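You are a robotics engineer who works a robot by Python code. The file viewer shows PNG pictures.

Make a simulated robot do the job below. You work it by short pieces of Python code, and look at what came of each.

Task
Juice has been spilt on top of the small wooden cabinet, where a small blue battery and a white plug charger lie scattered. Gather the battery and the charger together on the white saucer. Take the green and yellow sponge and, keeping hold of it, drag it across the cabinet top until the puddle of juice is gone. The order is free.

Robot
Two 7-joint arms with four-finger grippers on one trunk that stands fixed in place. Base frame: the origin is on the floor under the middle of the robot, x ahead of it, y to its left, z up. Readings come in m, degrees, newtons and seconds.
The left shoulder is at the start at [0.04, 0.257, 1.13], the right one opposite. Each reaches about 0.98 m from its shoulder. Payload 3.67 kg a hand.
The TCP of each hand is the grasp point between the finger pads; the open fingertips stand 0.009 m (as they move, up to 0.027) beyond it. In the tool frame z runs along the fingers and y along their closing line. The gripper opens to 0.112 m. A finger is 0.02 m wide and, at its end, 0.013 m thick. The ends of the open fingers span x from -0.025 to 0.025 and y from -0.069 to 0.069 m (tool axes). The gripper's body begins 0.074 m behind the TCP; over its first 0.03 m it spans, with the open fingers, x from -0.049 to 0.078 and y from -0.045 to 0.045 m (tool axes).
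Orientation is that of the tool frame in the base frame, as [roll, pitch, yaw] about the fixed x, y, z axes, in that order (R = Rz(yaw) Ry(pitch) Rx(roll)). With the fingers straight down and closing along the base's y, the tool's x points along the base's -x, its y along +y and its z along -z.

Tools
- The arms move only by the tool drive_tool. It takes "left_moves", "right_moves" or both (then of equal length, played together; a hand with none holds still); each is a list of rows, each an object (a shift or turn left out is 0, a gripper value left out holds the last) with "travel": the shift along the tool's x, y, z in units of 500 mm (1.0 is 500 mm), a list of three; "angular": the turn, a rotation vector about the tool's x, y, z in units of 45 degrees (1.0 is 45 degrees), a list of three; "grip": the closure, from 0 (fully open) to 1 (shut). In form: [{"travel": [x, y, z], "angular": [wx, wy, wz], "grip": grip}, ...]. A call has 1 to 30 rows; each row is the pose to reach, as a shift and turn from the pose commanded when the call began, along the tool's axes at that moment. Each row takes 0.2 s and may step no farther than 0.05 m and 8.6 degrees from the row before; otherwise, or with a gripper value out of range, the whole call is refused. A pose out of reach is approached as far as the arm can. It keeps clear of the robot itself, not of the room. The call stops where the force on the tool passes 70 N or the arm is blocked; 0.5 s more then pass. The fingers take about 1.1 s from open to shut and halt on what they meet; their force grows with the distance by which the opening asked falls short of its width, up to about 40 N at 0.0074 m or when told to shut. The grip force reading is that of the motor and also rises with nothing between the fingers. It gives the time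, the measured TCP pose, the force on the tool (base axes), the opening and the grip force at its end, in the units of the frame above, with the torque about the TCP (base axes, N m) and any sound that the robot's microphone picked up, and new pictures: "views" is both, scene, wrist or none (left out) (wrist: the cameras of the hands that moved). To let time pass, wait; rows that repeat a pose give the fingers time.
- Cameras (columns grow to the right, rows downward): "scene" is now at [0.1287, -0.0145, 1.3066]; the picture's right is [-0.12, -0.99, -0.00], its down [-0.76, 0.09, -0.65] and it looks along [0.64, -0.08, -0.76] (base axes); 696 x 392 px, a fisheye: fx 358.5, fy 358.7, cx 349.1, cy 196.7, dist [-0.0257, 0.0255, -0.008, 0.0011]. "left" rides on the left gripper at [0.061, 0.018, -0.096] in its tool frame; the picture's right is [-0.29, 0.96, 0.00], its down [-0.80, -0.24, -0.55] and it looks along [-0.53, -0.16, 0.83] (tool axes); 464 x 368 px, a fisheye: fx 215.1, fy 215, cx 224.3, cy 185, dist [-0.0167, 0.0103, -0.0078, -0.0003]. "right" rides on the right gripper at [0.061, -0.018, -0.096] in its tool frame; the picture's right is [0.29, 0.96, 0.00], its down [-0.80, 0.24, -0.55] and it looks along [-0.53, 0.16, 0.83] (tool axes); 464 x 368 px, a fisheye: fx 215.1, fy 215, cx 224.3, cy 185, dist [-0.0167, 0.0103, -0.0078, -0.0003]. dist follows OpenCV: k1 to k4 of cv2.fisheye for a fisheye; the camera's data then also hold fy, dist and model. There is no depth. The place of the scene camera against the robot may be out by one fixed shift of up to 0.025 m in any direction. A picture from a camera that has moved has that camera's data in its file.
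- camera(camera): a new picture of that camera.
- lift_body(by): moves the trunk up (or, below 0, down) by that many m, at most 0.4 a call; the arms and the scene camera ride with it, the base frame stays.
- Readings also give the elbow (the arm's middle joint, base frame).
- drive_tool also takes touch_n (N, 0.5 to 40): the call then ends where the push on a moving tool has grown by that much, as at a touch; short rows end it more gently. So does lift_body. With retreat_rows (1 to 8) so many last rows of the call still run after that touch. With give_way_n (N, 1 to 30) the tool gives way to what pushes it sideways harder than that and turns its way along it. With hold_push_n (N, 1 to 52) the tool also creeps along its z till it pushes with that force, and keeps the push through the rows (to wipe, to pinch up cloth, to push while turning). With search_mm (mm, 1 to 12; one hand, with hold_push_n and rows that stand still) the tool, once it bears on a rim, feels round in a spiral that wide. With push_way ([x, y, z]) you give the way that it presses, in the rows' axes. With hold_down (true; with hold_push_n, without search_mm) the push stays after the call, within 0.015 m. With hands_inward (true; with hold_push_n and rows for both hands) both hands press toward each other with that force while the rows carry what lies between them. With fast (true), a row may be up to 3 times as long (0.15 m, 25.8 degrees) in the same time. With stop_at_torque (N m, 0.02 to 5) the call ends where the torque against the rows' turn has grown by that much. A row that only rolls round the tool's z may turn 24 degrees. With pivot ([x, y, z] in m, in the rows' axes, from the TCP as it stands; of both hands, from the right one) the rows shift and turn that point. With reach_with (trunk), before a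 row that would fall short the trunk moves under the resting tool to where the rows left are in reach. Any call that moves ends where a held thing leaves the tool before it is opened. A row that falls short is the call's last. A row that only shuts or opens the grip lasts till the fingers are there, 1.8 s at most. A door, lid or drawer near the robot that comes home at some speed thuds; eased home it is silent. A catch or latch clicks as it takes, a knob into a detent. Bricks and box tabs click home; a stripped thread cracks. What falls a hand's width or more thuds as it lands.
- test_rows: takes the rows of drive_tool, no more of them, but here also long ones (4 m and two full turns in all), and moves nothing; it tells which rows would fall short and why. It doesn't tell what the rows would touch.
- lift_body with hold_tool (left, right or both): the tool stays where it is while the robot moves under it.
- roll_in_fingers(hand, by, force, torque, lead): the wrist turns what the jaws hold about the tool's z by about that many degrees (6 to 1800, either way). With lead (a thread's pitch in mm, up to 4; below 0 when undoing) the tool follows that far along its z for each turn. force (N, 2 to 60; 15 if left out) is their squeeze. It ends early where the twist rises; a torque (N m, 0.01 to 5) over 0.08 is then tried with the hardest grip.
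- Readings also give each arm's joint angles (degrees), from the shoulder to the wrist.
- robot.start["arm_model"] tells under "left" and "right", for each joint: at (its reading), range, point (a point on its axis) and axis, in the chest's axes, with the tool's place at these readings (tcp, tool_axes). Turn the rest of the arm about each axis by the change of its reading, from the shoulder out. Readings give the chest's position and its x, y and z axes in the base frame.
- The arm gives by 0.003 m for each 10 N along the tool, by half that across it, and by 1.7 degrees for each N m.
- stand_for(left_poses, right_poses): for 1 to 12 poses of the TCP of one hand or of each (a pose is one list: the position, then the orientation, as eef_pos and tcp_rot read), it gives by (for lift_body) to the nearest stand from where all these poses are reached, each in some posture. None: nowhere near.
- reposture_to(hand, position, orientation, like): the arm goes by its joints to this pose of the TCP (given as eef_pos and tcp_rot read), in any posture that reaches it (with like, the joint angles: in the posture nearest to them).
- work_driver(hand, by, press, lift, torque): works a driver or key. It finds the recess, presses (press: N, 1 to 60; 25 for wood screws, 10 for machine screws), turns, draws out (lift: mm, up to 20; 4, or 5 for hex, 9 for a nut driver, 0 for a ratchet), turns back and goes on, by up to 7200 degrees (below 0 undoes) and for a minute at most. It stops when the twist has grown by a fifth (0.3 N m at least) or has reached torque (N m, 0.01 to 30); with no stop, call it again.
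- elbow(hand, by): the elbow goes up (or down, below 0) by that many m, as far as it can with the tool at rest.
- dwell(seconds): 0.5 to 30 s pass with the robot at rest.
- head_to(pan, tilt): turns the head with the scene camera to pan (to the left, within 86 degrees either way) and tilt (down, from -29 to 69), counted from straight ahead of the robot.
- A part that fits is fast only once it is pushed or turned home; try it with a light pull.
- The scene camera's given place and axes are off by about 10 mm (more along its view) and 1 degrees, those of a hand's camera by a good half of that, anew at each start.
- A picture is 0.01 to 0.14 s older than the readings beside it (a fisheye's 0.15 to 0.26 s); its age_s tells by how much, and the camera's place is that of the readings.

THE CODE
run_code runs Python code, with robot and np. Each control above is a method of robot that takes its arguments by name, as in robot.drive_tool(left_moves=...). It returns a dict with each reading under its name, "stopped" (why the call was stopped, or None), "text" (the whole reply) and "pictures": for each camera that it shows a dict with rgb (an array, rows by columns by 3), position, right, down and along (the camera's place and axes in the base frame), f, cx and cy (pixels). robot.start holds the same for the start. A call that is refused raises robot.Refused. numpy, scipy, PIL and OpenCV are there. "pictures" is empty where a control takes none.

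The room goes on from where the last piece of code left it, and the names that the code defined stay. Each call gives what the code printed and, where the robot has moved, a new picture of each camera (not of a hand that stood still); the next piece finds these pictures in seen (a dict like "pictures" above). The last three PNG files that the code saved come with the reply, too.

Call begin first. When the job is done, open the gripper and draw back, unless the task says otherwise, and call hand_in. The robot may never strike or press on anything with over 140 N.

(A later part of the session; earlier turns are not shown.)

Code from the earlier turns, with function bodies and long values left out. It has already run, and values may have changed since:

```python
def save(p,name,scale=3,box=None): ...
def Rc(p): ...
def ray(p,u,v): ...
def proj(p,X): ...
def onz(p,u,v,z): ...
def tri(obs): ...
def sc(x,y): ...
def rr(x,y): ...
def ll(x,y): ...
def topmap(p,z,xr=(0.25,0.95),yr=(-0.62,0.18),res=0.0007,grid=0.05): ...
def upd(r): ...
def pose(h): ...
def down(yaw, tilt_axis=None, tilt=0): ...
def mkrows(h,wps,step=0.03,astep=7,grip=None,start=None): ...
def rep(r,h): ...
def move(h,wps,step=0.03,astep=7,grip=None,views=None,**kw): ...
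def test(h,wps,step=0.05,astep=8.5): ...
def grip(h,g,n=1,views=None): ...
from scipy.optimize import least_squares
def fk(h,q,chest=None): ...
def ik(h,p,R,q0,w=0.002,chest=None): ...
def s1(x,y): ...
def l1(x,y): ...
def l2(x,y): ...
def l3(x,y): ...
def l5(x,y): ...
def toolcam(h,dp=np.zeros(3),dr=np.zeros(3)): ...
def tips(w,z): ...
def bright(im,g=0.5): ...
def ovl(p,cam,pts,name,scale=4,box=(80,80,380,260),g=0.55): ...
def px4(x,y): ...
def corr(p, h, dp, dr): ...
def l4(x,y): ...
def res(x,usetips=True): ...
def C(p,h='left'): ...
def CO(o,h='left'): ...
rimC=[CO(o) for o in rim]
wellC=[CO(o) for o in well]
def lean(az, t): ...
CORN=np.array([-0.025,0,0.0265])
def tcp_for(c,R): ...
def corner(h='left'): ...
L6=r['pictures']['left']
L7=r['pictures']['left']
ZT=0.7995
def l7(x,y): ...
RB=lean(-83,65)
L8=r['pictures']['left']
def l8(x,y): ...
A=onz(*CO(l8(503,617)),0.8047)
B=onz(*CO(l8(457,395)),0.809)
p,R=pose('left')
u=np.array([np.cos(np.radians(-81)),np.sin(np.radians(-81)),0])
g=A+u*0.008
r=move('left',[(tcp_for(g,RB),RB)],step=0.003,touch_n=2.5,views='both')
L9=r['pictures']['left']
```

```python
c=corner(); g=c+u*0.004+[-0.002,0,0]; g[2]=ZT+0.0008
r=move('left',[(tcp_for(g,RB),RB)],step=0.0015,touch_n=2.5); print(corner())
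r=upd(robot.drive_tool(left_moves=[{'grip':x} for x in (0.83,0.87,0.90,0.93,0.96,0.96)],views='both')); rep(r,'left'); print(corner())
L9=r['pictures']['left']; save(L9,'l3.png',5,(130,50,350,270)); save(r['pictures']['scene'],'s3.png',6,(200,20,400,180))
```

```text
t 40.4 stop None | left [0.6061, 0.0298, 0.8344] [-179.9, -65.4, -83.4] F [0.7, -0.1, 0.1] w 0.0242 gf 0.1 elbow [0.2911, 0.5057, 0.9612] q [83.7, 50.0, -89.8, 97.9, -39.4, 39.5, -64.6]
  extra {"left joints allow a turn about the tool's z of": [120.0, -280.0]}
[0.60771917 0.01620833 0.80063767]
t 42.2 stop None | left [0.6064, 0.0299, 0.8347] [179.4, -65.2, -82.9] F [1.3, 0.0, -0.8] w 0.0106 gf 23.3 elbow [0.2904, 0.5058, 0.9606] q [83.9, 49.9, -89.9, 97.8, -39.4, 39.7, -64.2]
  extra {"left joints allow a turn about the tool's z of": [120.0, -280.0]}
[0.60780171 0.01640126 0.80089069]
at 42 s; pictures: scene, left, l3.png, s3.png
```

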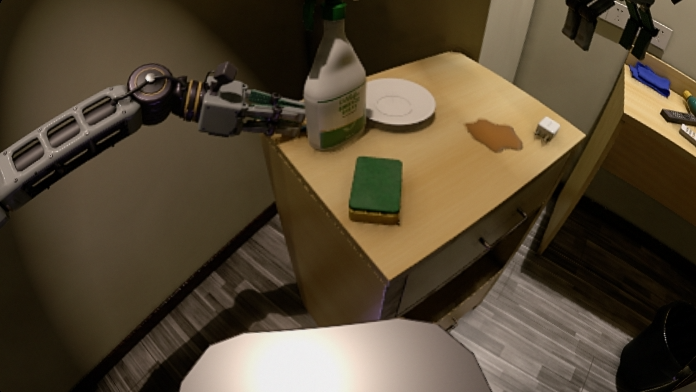

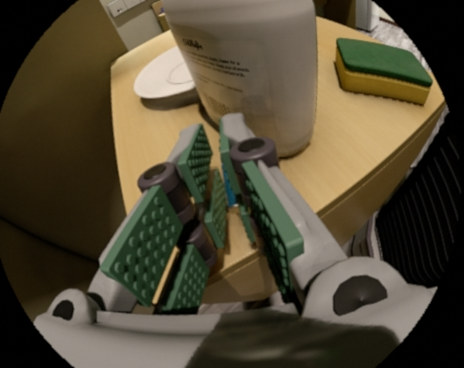

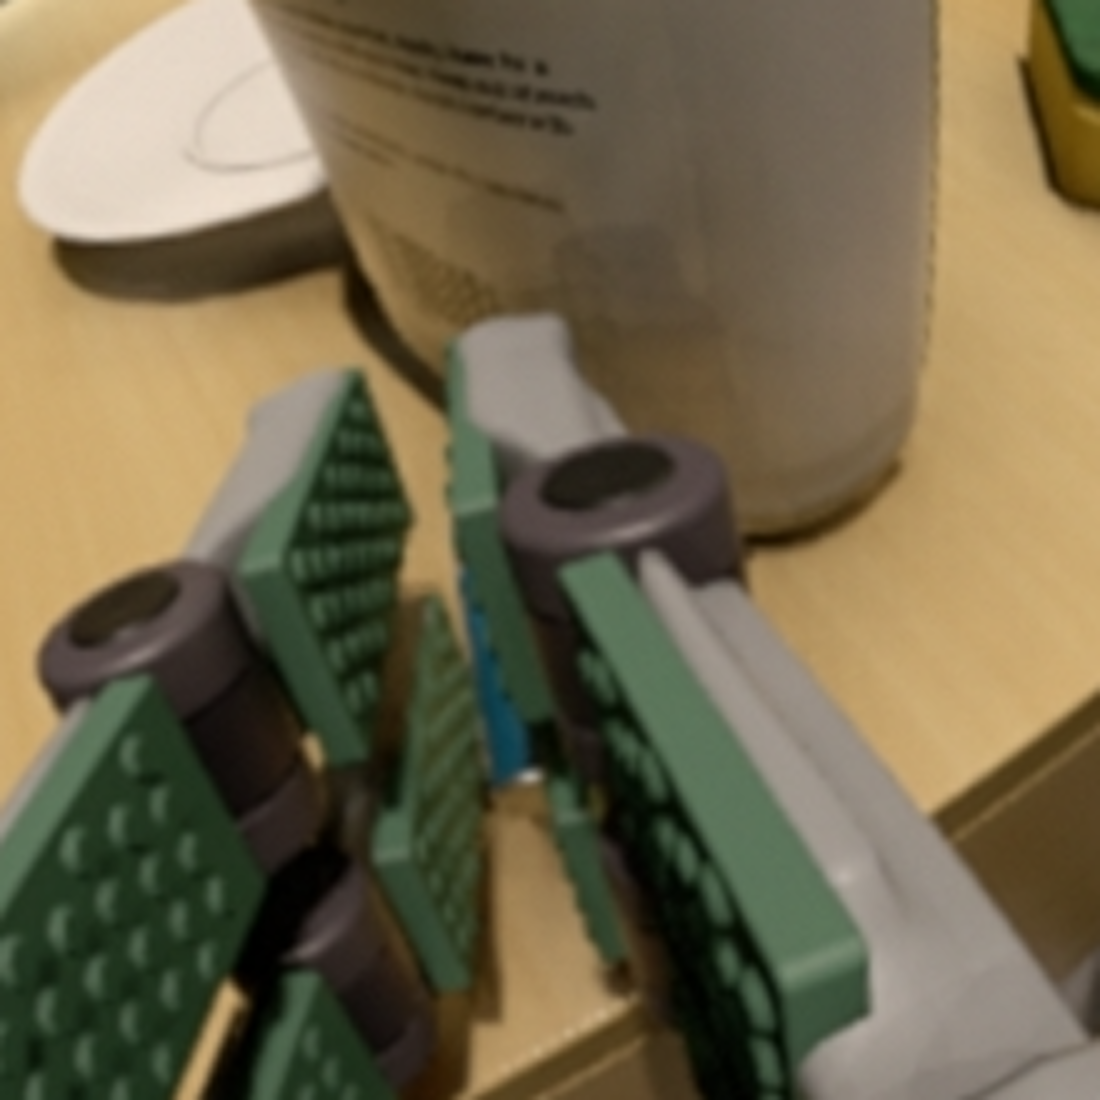

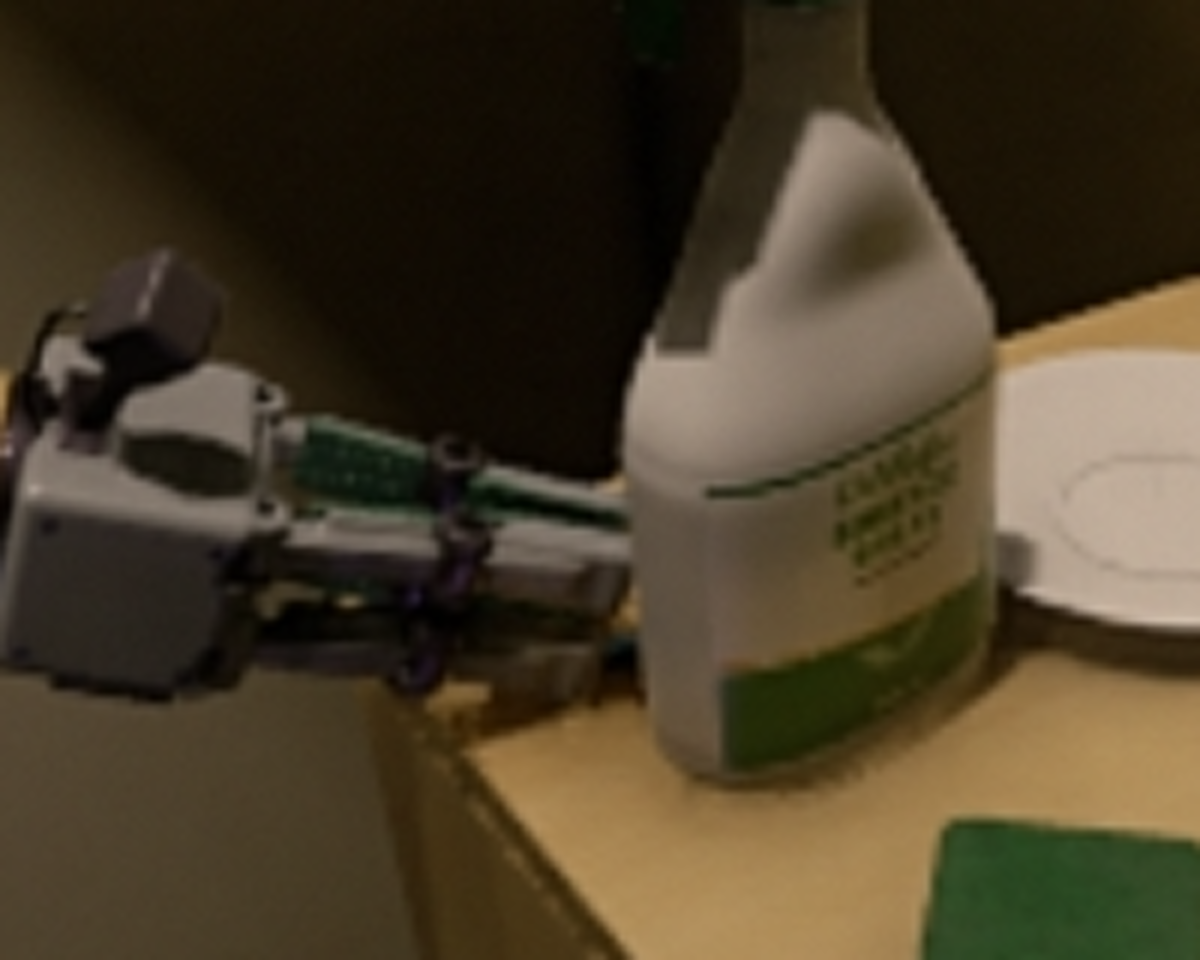

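```python
r=move('left',[(tcp_for([0.611,0.022,0.807],RB),RB),(tcp_for([0.635,0.04,0.815],RB),RB)],step=0.005,views='both'); print(corner())
L9=r['pictures']['left']; save(L9,'l3.png',5,(130,50,350,270)); S9=r['pictures']['scene']; save(S9,'s3.png',6,(200,20,400,180))
```

```text
t 44.3 stop None | left [0.6351, 0.0523, 0.8487] [-179.7, -65.3, -83.2] F [-0.4, 0.1, 0.5] w 0.0106 gf 24.3 elbow [0.2917, 0.5019, 0.9673] q [83.7, 49.4, -88.2, 92.6, -37.8, 43.8, -66.8]
  extra {"left joints allow a turn about the tool's z of": [120.0, -280.0]}
[0.63685144 0.03878384 0.81491397]
at 44 s; pictures: scene, left, l3.png, s3.png
```

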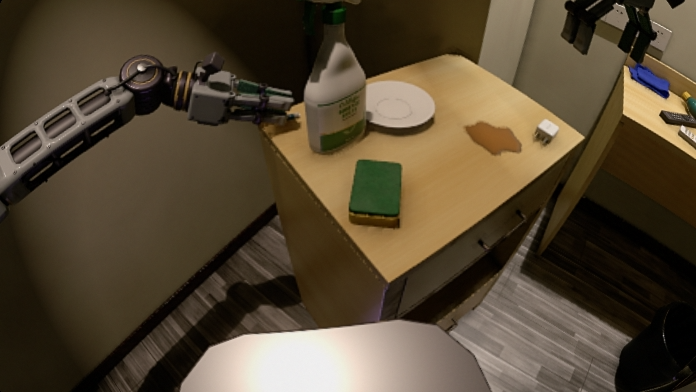

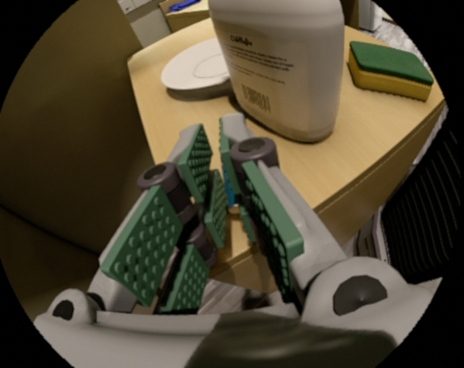

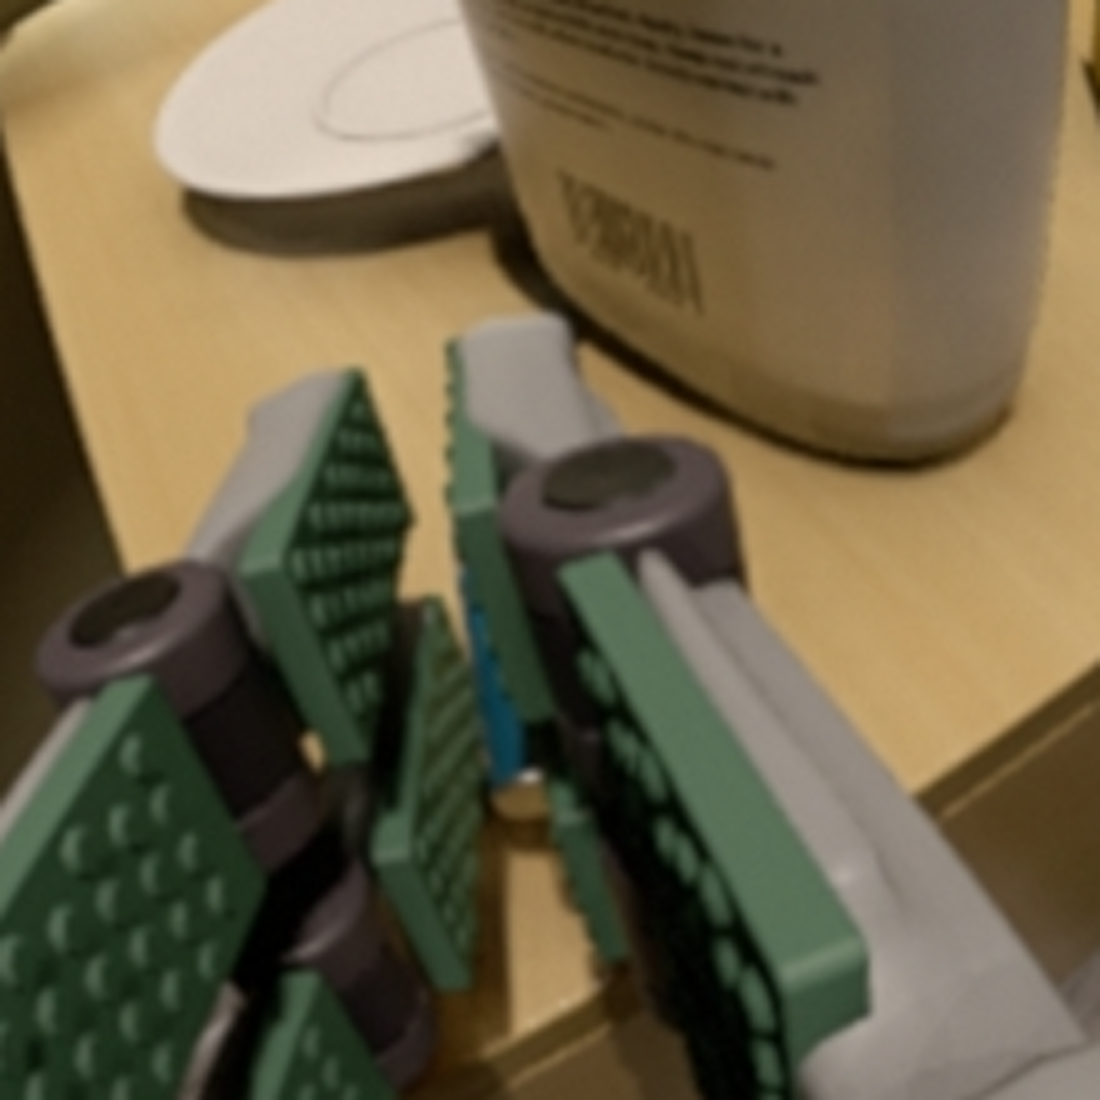

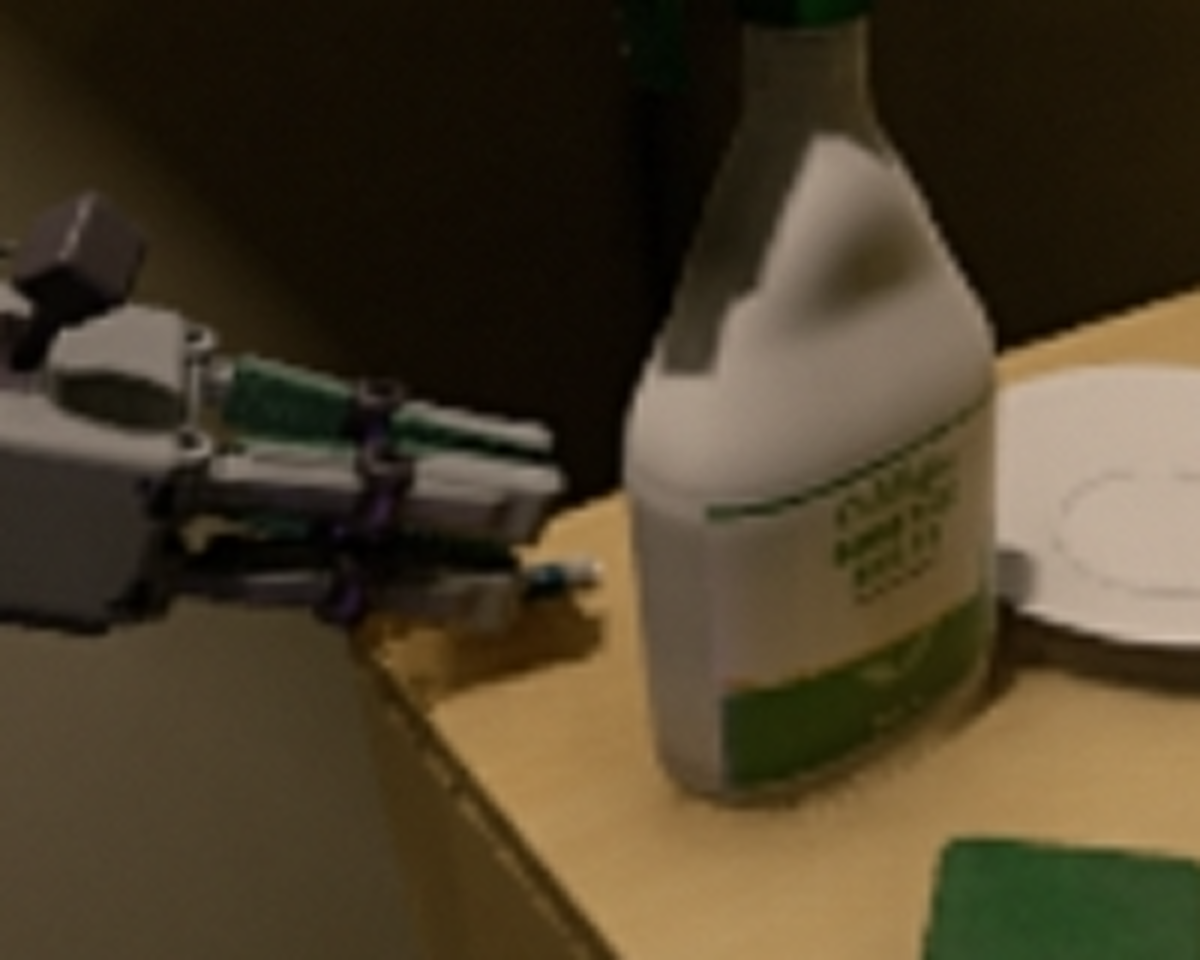

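```python
path=[([0.675,0.005,0.83],-95),([0.695,-0.06,0.842],-104),([0.682,-0.125,0.842],-108),([0.674,-0.15,0.83],-108),([0.674,-0.15,0.805],-108)]
W=[(tcp_for(c,lean(a,65)),lean(a,65)) for c,a in path]
test('left',W)
r=move('left',W[:2],step=0.012,astep=3,views='both'); print(corner(),r['chest position'])
L9=r['pictures']['left']; save(L9,'l3.png',3); S9=r['pictures']['scene']; save(S9,'s3.png',4,(160,0,480,200))
```

```text
every row is in reach
t 47.1 stop None | left [0.6984, -0.0474, 0.8767] [180.0, -64.7, -104.1] F [-0.3, -0.2, -0.4] w 0.0106 gf 24.0 elbow [0.3839, 0.3302, 0.9716] q [85.6, 17.0, -83.2, 48.7, -33.6, 74.9, -81.4]
  extra {"left joints allow a turn about the tool's z of": [90.0, -270.0]}
[ 0.6951662  -0.06027431  0.84277295] [0.0049, -0.0013, 0.9925]
at 47 s; pictures: scene, left, l3.png, s3.png
```

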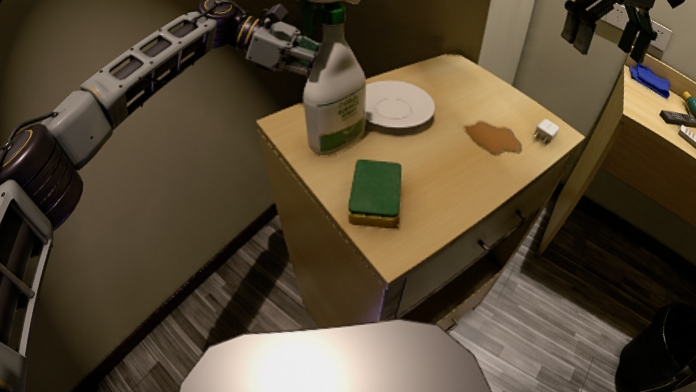

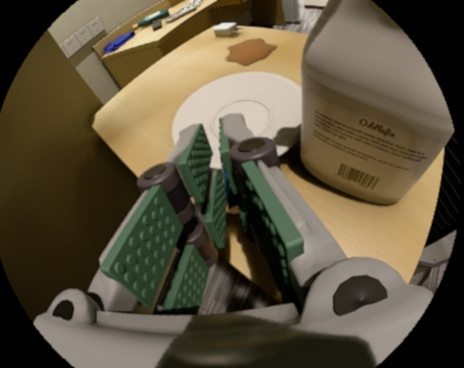

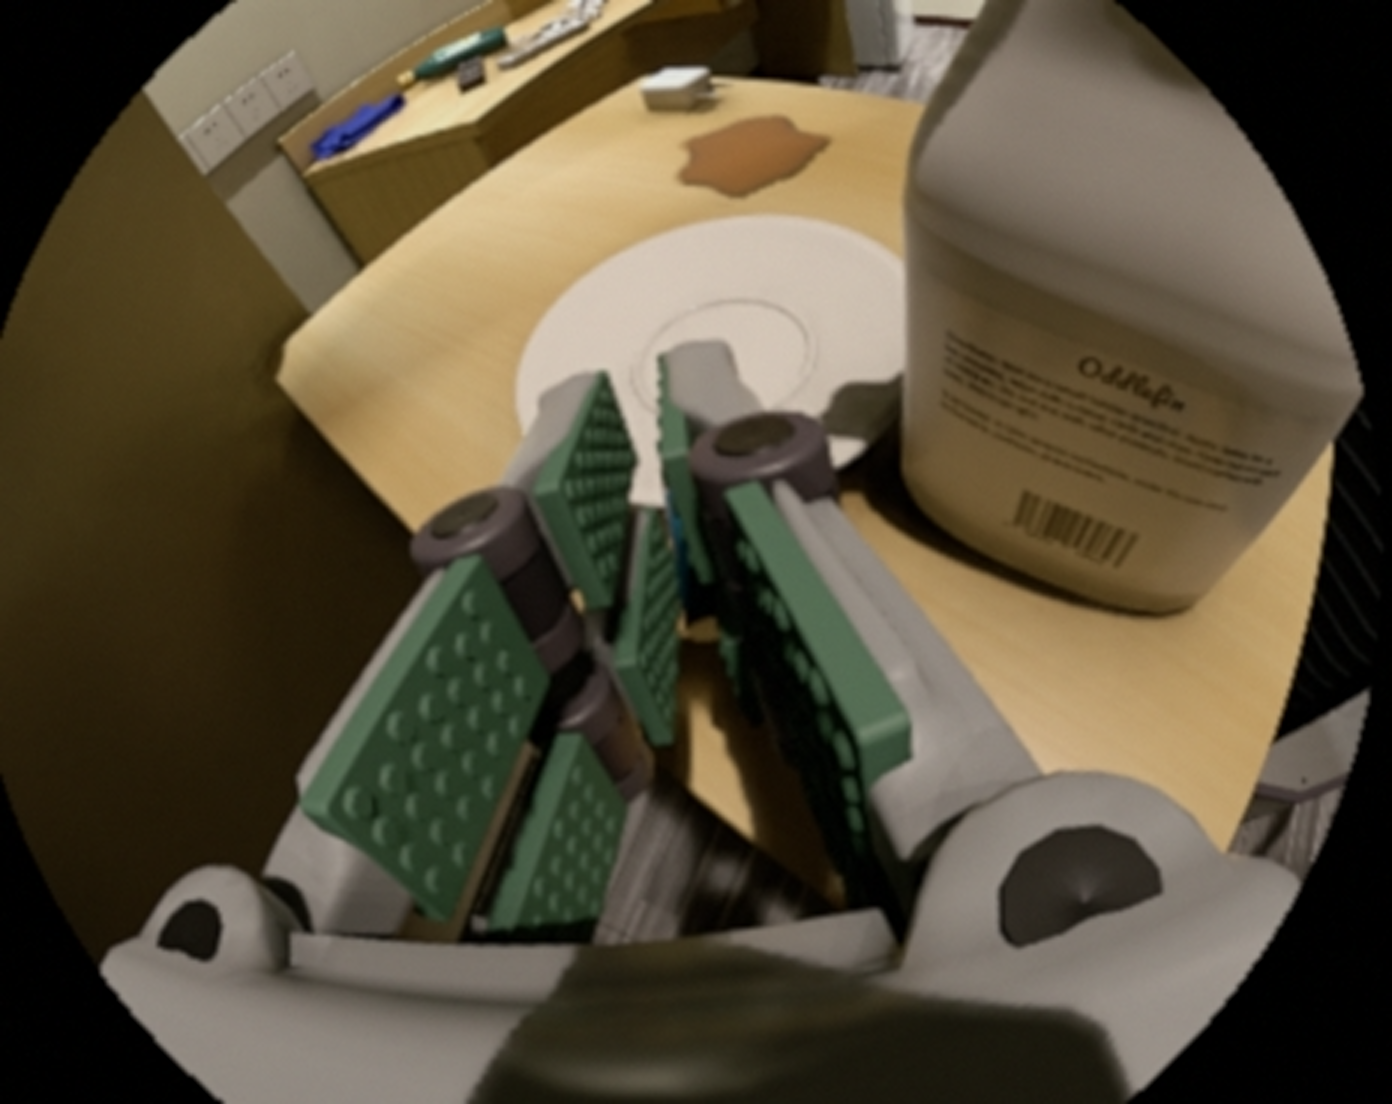

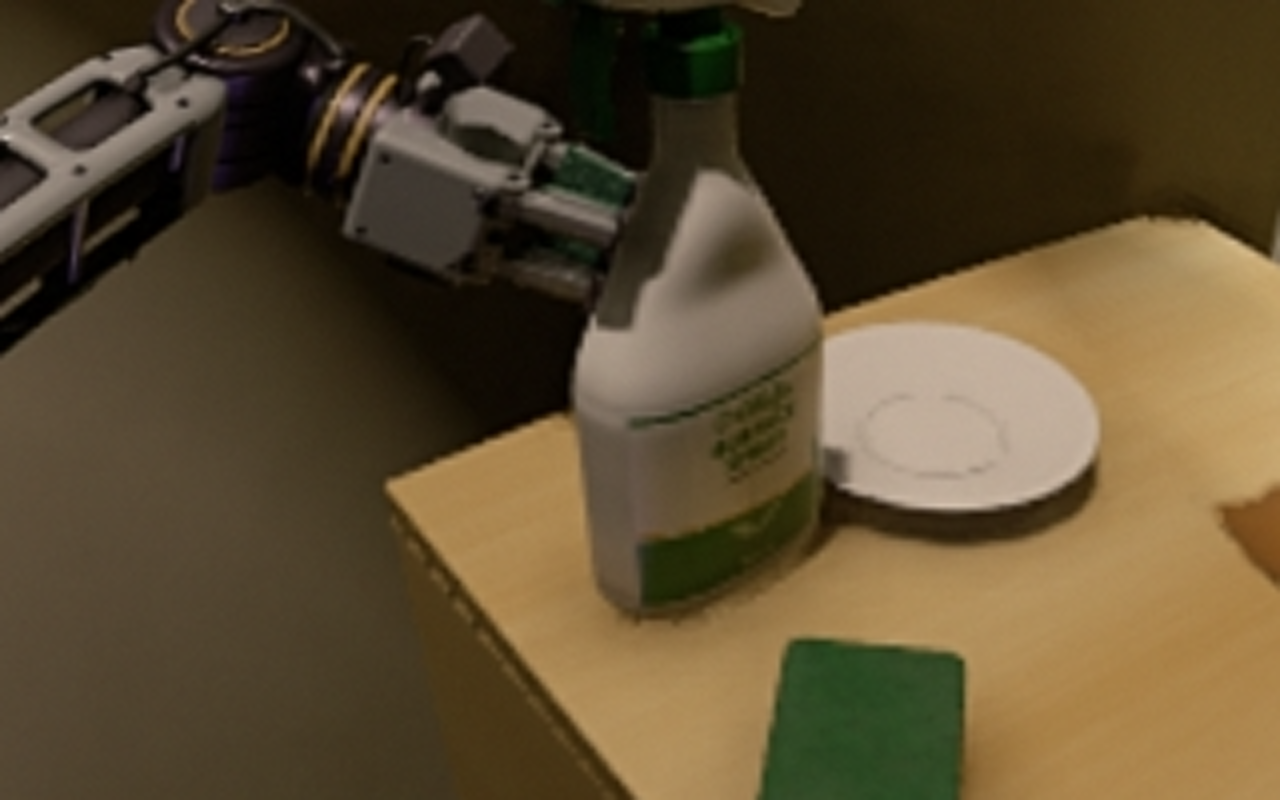

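```python
L10=L9
def l10(x,y): return (L10,(x+.5)/3-.5,(y+.5)/3-.5)
w2=[CO(l10(*a)) for a in [(740,300),(810,350),(795,392),(660,328),(645,365),(790,315)]]
so=least_squares(lambda x:[np.linalg.norm(onz(*o,x[2])[:2]-x[:2])-x[3] for o in wellC+w2],[0.66,-0.16,0.80,0.03]);print('well',so.x.round(4),np.abs(so.fun).max())
r2=[CO(l10(*a)) for a in [(516,390),(550,315),(640,243),(770,215),(880,245),(850,462),(645,504)]]
so=least_squares(lambda x:[np.linalg.norm(onz(*o,x[2])[:2]-x[:2])-x[3] for o in rimC+r2],[0.66,-0.16,0.81,0.075]);print('rim',so.x.round(4),np.abs(so.fun).max())
print('bottle',[onz(*CO(l10(*a)),0.803).round(4) for a in [(905,480),(940,530),(1020,578),(1150,612)]])
r=move('left',W[2:4],step=0.008,astep=3,views='both',touch_n=4); print(corner(),r['chest position'])
L9=r['pictures']['left']; save(L9,'l3.png',3); S9=r['pictures']['scene']; save(S9,'s3.png',4,(160,0,480,200))
```

```text
well [ 0.6576 -0.1601  0.8035  0.0326] 0.004435546906367896
rim [ 0.6559 -0.1608  0.8169  0.0751] 0.004489205764138818
bottle [array([ 0.6301, -0.0843,  0.803 ]), array([ 0.6304, -0.0644,  0.803 ]), array([ 0.6183, -0.0402,  0.803 ]), array([ 0.5889, -0.0116,  0.803 ])]
t 52.0 stop None | left [0.6782, -0.1342, 0.8624] [-180.0, -65.2, -108.0] F [0.5, 0.6, -0.6] w 0.0106 gf 23.9 elbow [0.391, 0.2628, 0.9581] q [84.2, 6.6, -82.7, 42.7, -34.7, 73.9, -82.3]
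  extra {"left joints allow a turn about the tool's z of": [90.0, -270.0]}
[ 0.6740067  -0.14710565  0.82859008] [0.005, -0.0017, 0.9925]
at 52 s; pictures: scene, left, l3.png, s3.png
```

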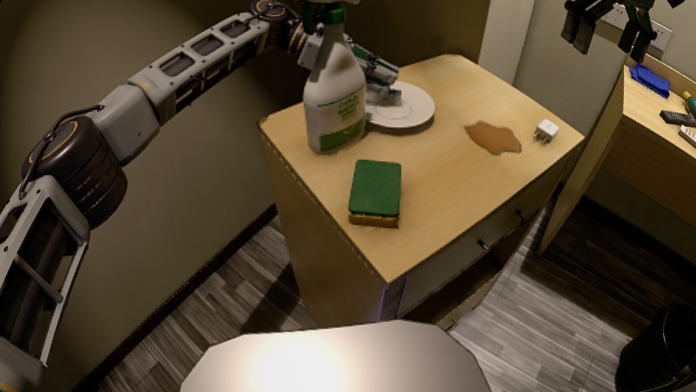

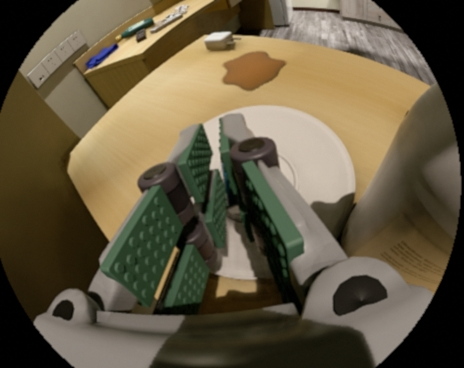

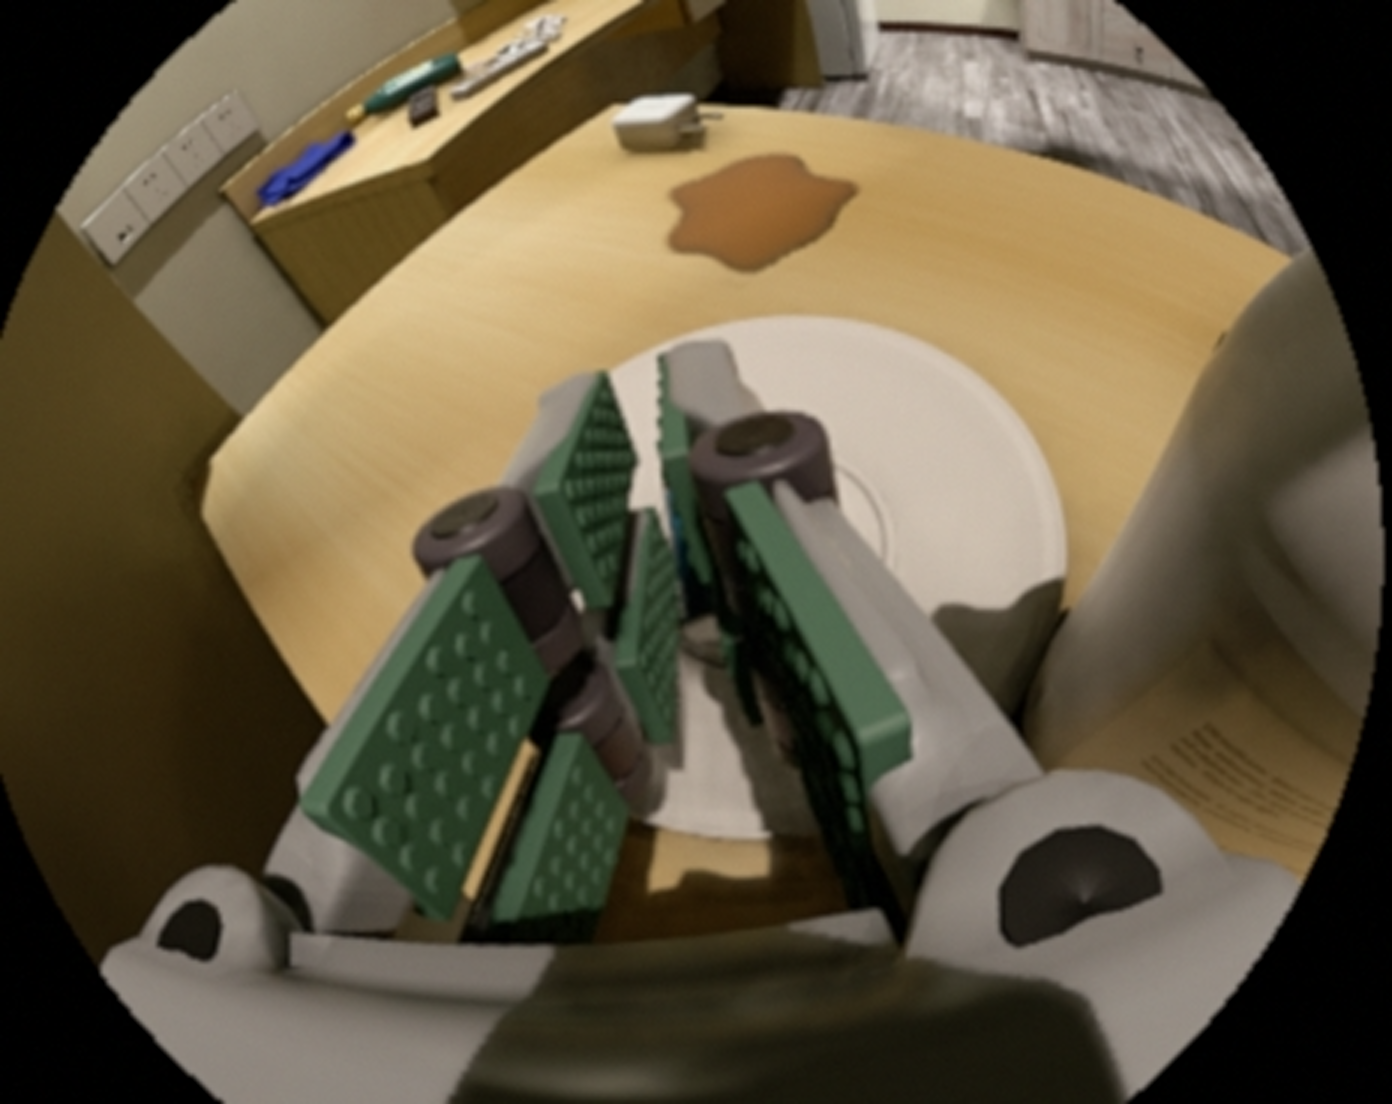

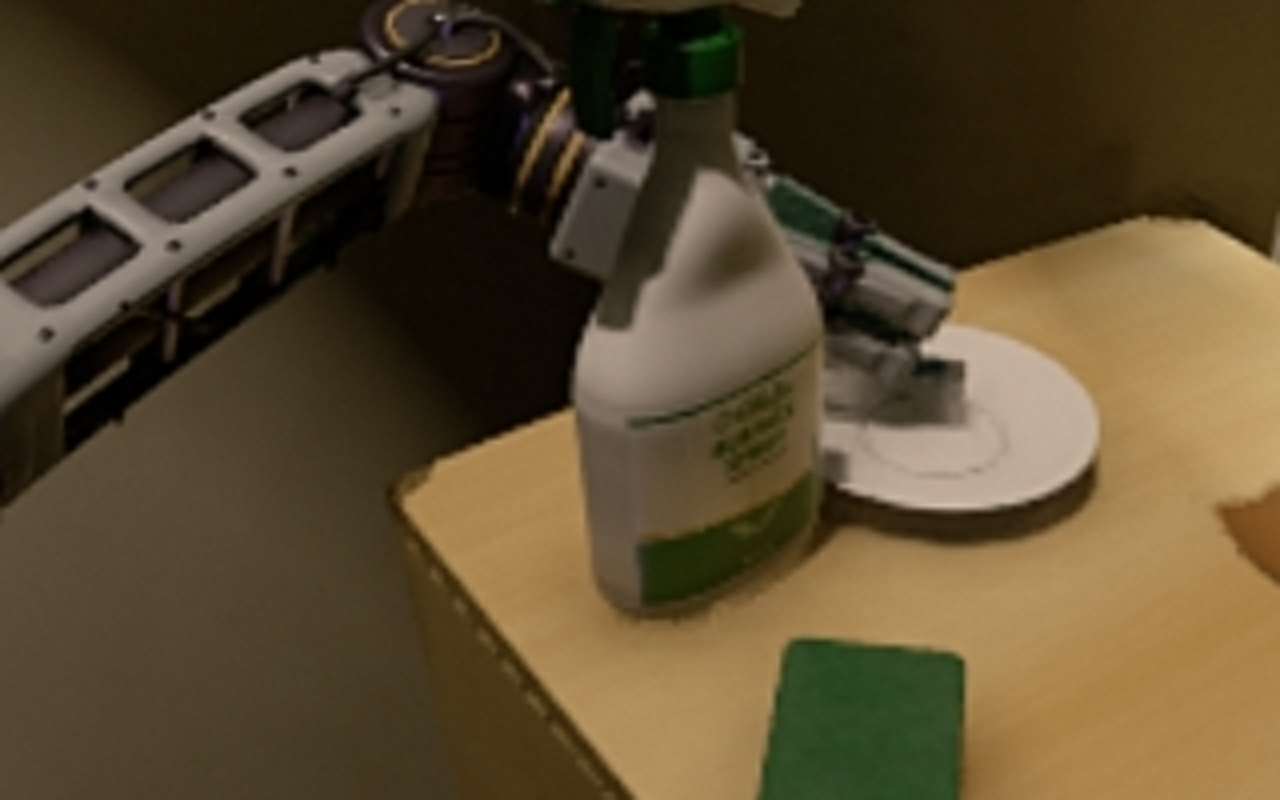

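```python
RP=lean(-108,65)
r=move('left',[(tcp_for([0.673,-0.153,0.816],RP),RP)],step=0.004,touch_n=3); print(corner())
r=move('left',[(tcp_for([0.673,-0.153,0.798],RP),RP)],step=0.001,touch_n=2,views='both'); print(corner())
L9=r['pictures']['left']; save(L9,'l3.png',3); S9=r['pictures']['scene']; save(S9,'s3.png',8,(320,40,460,150))
```

```text
t 53.2 stop None | left [0.6763, -0.142, 0.8511] [179.7, -64.7, -107.6] F [0.4, 0.2, 0.5] w 0.0106 gf 23.7 elbow [0.3928, 0.261, 0.9627] q [84.0, 5.8, -84.7, 42.1, -33.5, 73.0, -83.4]
  extra {"left joints allow a turn about the tool's z of": [90.0, -270.0]}
[ 0.67215411 -0.15461061  0.81717311]
t 56.4 stop stopped in row 14 (left hand): the force on the tool changed by as much as was asked; the commanded pose now lies on the row's line, as far along as the tool got | left [0.6774, -0.1409, 0.8402] [179.8, -65.2, -107.8] F [0.0, -0.2, 0.9] w 0.0106 gf 23.1 elbow [0.3919, 0.2557, 0.956] q [83.0, 5.3, -84.4, 40.9, -33.6, 73.2, -84.6]
  extra {"left joints allow a turn about the tool's z of": [90.0, -270.0], 'stopped in row 14 (left hand)': "the force on the tool changed by as much as was asked; the commanded pose now lies on the row's line, as far along as the tool got"}
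[ 0.67316375 -0.15379179  0.80639015]
at 56 s; pictures: scene, left, l3.png, s3.png
```

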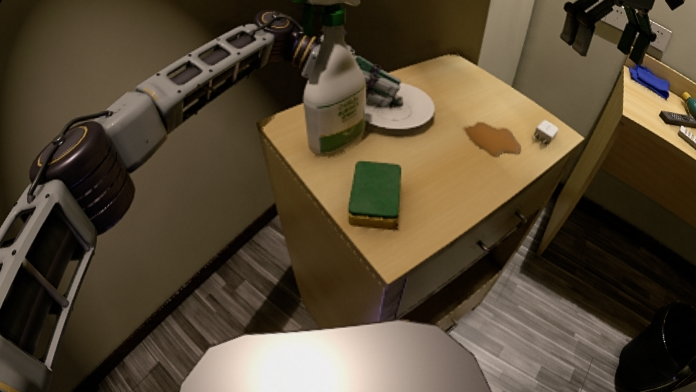

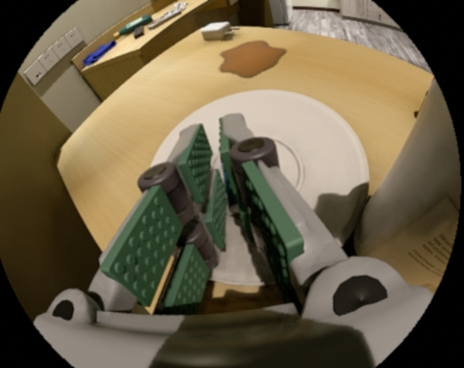

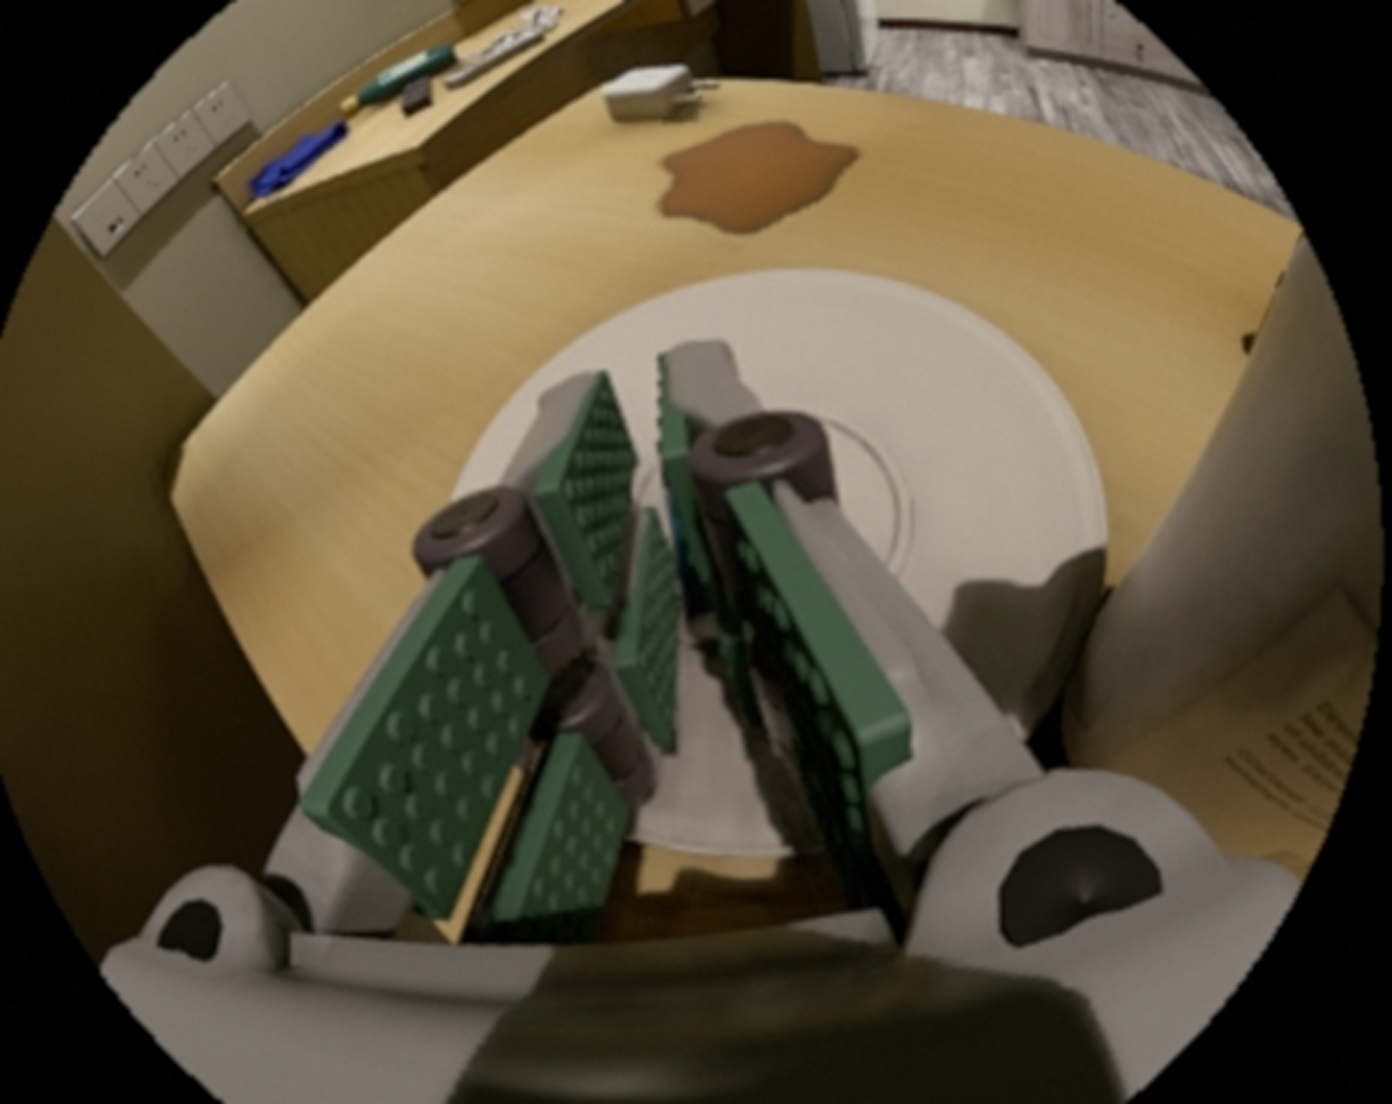

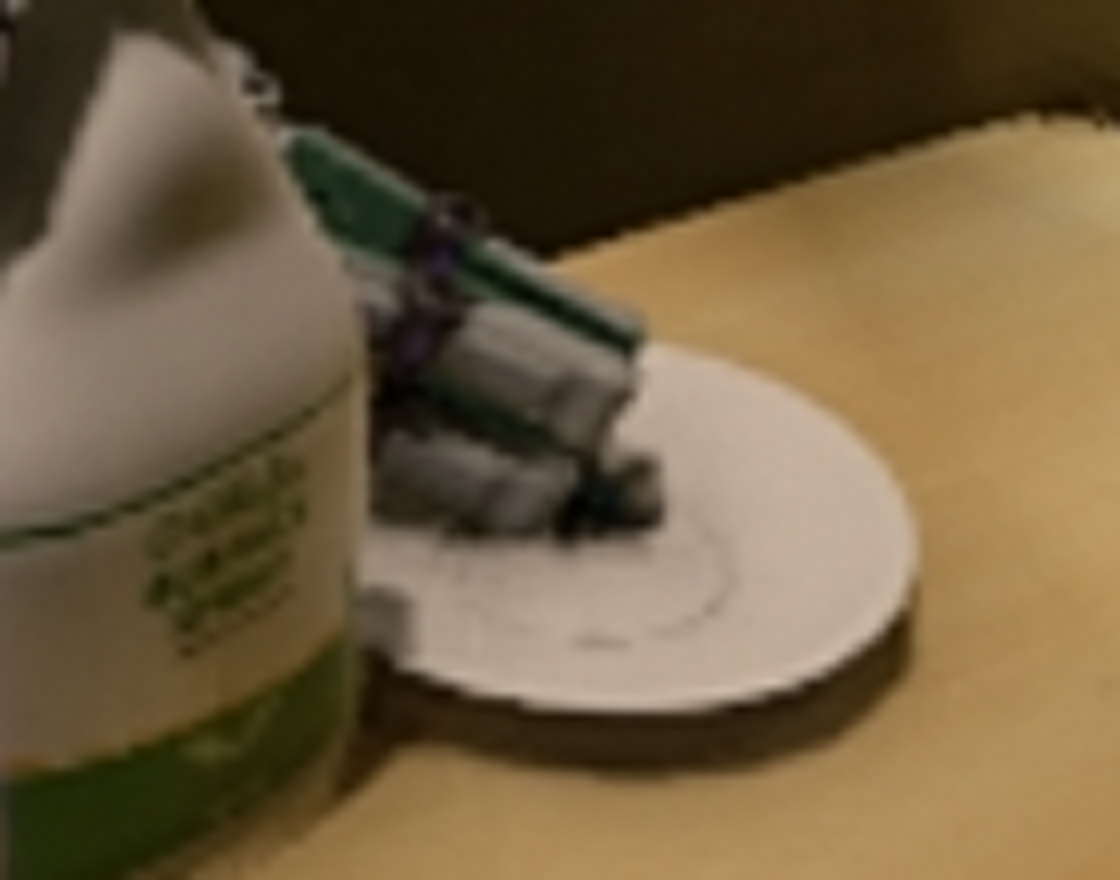

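```python
p,R=pose('left')
rows=mkrows('left',[(p+[0,0,0.0007],R)])
rows=[dict(rows[0],grip=g) for g in (0.92,0.89,0.86,0.83,0.83)]
r=upd(robot.drive_tool(left_moves=rows)); rep(r,'left')
r=move('left',[(tcp_for([0.674,-0.152,0.822],RP),RP),(tcp_for([0.682,-0.125,0.842],RP),RP)],step=0.005,views='both'); print(corner())
L9=r['pictures']['left']; save(L9,'l3.png',3); S9=r['pictures']['scene']; save(S9,'s3.png',8,(320,40,460,150))
```

```text
t 57.6 stop None | left [0.6778, -0.1419, 0.8407] [179.3, -65.1, -107.4] F [-0.2, 0.2, -1.1] w 0.0193 gf 0.1 elbow [0.3921, 0.2578, 0.9564] q [83.1, 5.1, -84.5, 40.6, -33.6, 73.4, -84.4]
  extra {"left joints allow a turn about the tool's z of": [90.0, -270.0]}
t 60.2 stop None | left [0.6851, -0.1106, 0.8767] [-179.9, -65.0, -108.0] F [-0.5, 0.2, 0.3] w 0.0193 gf 0.0 elbow [0.3916, 0.2759, 0.9741] q [85.6, 8.3, -83.3, 42.3, -33.5, 76.0, -82.7]
  extra {"left joints allow a turn about the tool's z of": [90.0, -270.0]}
[ 0.68098719 -0.12340758  0.84284294]
at 60 s; pictures: scene, left, l3.png, s3.png
```

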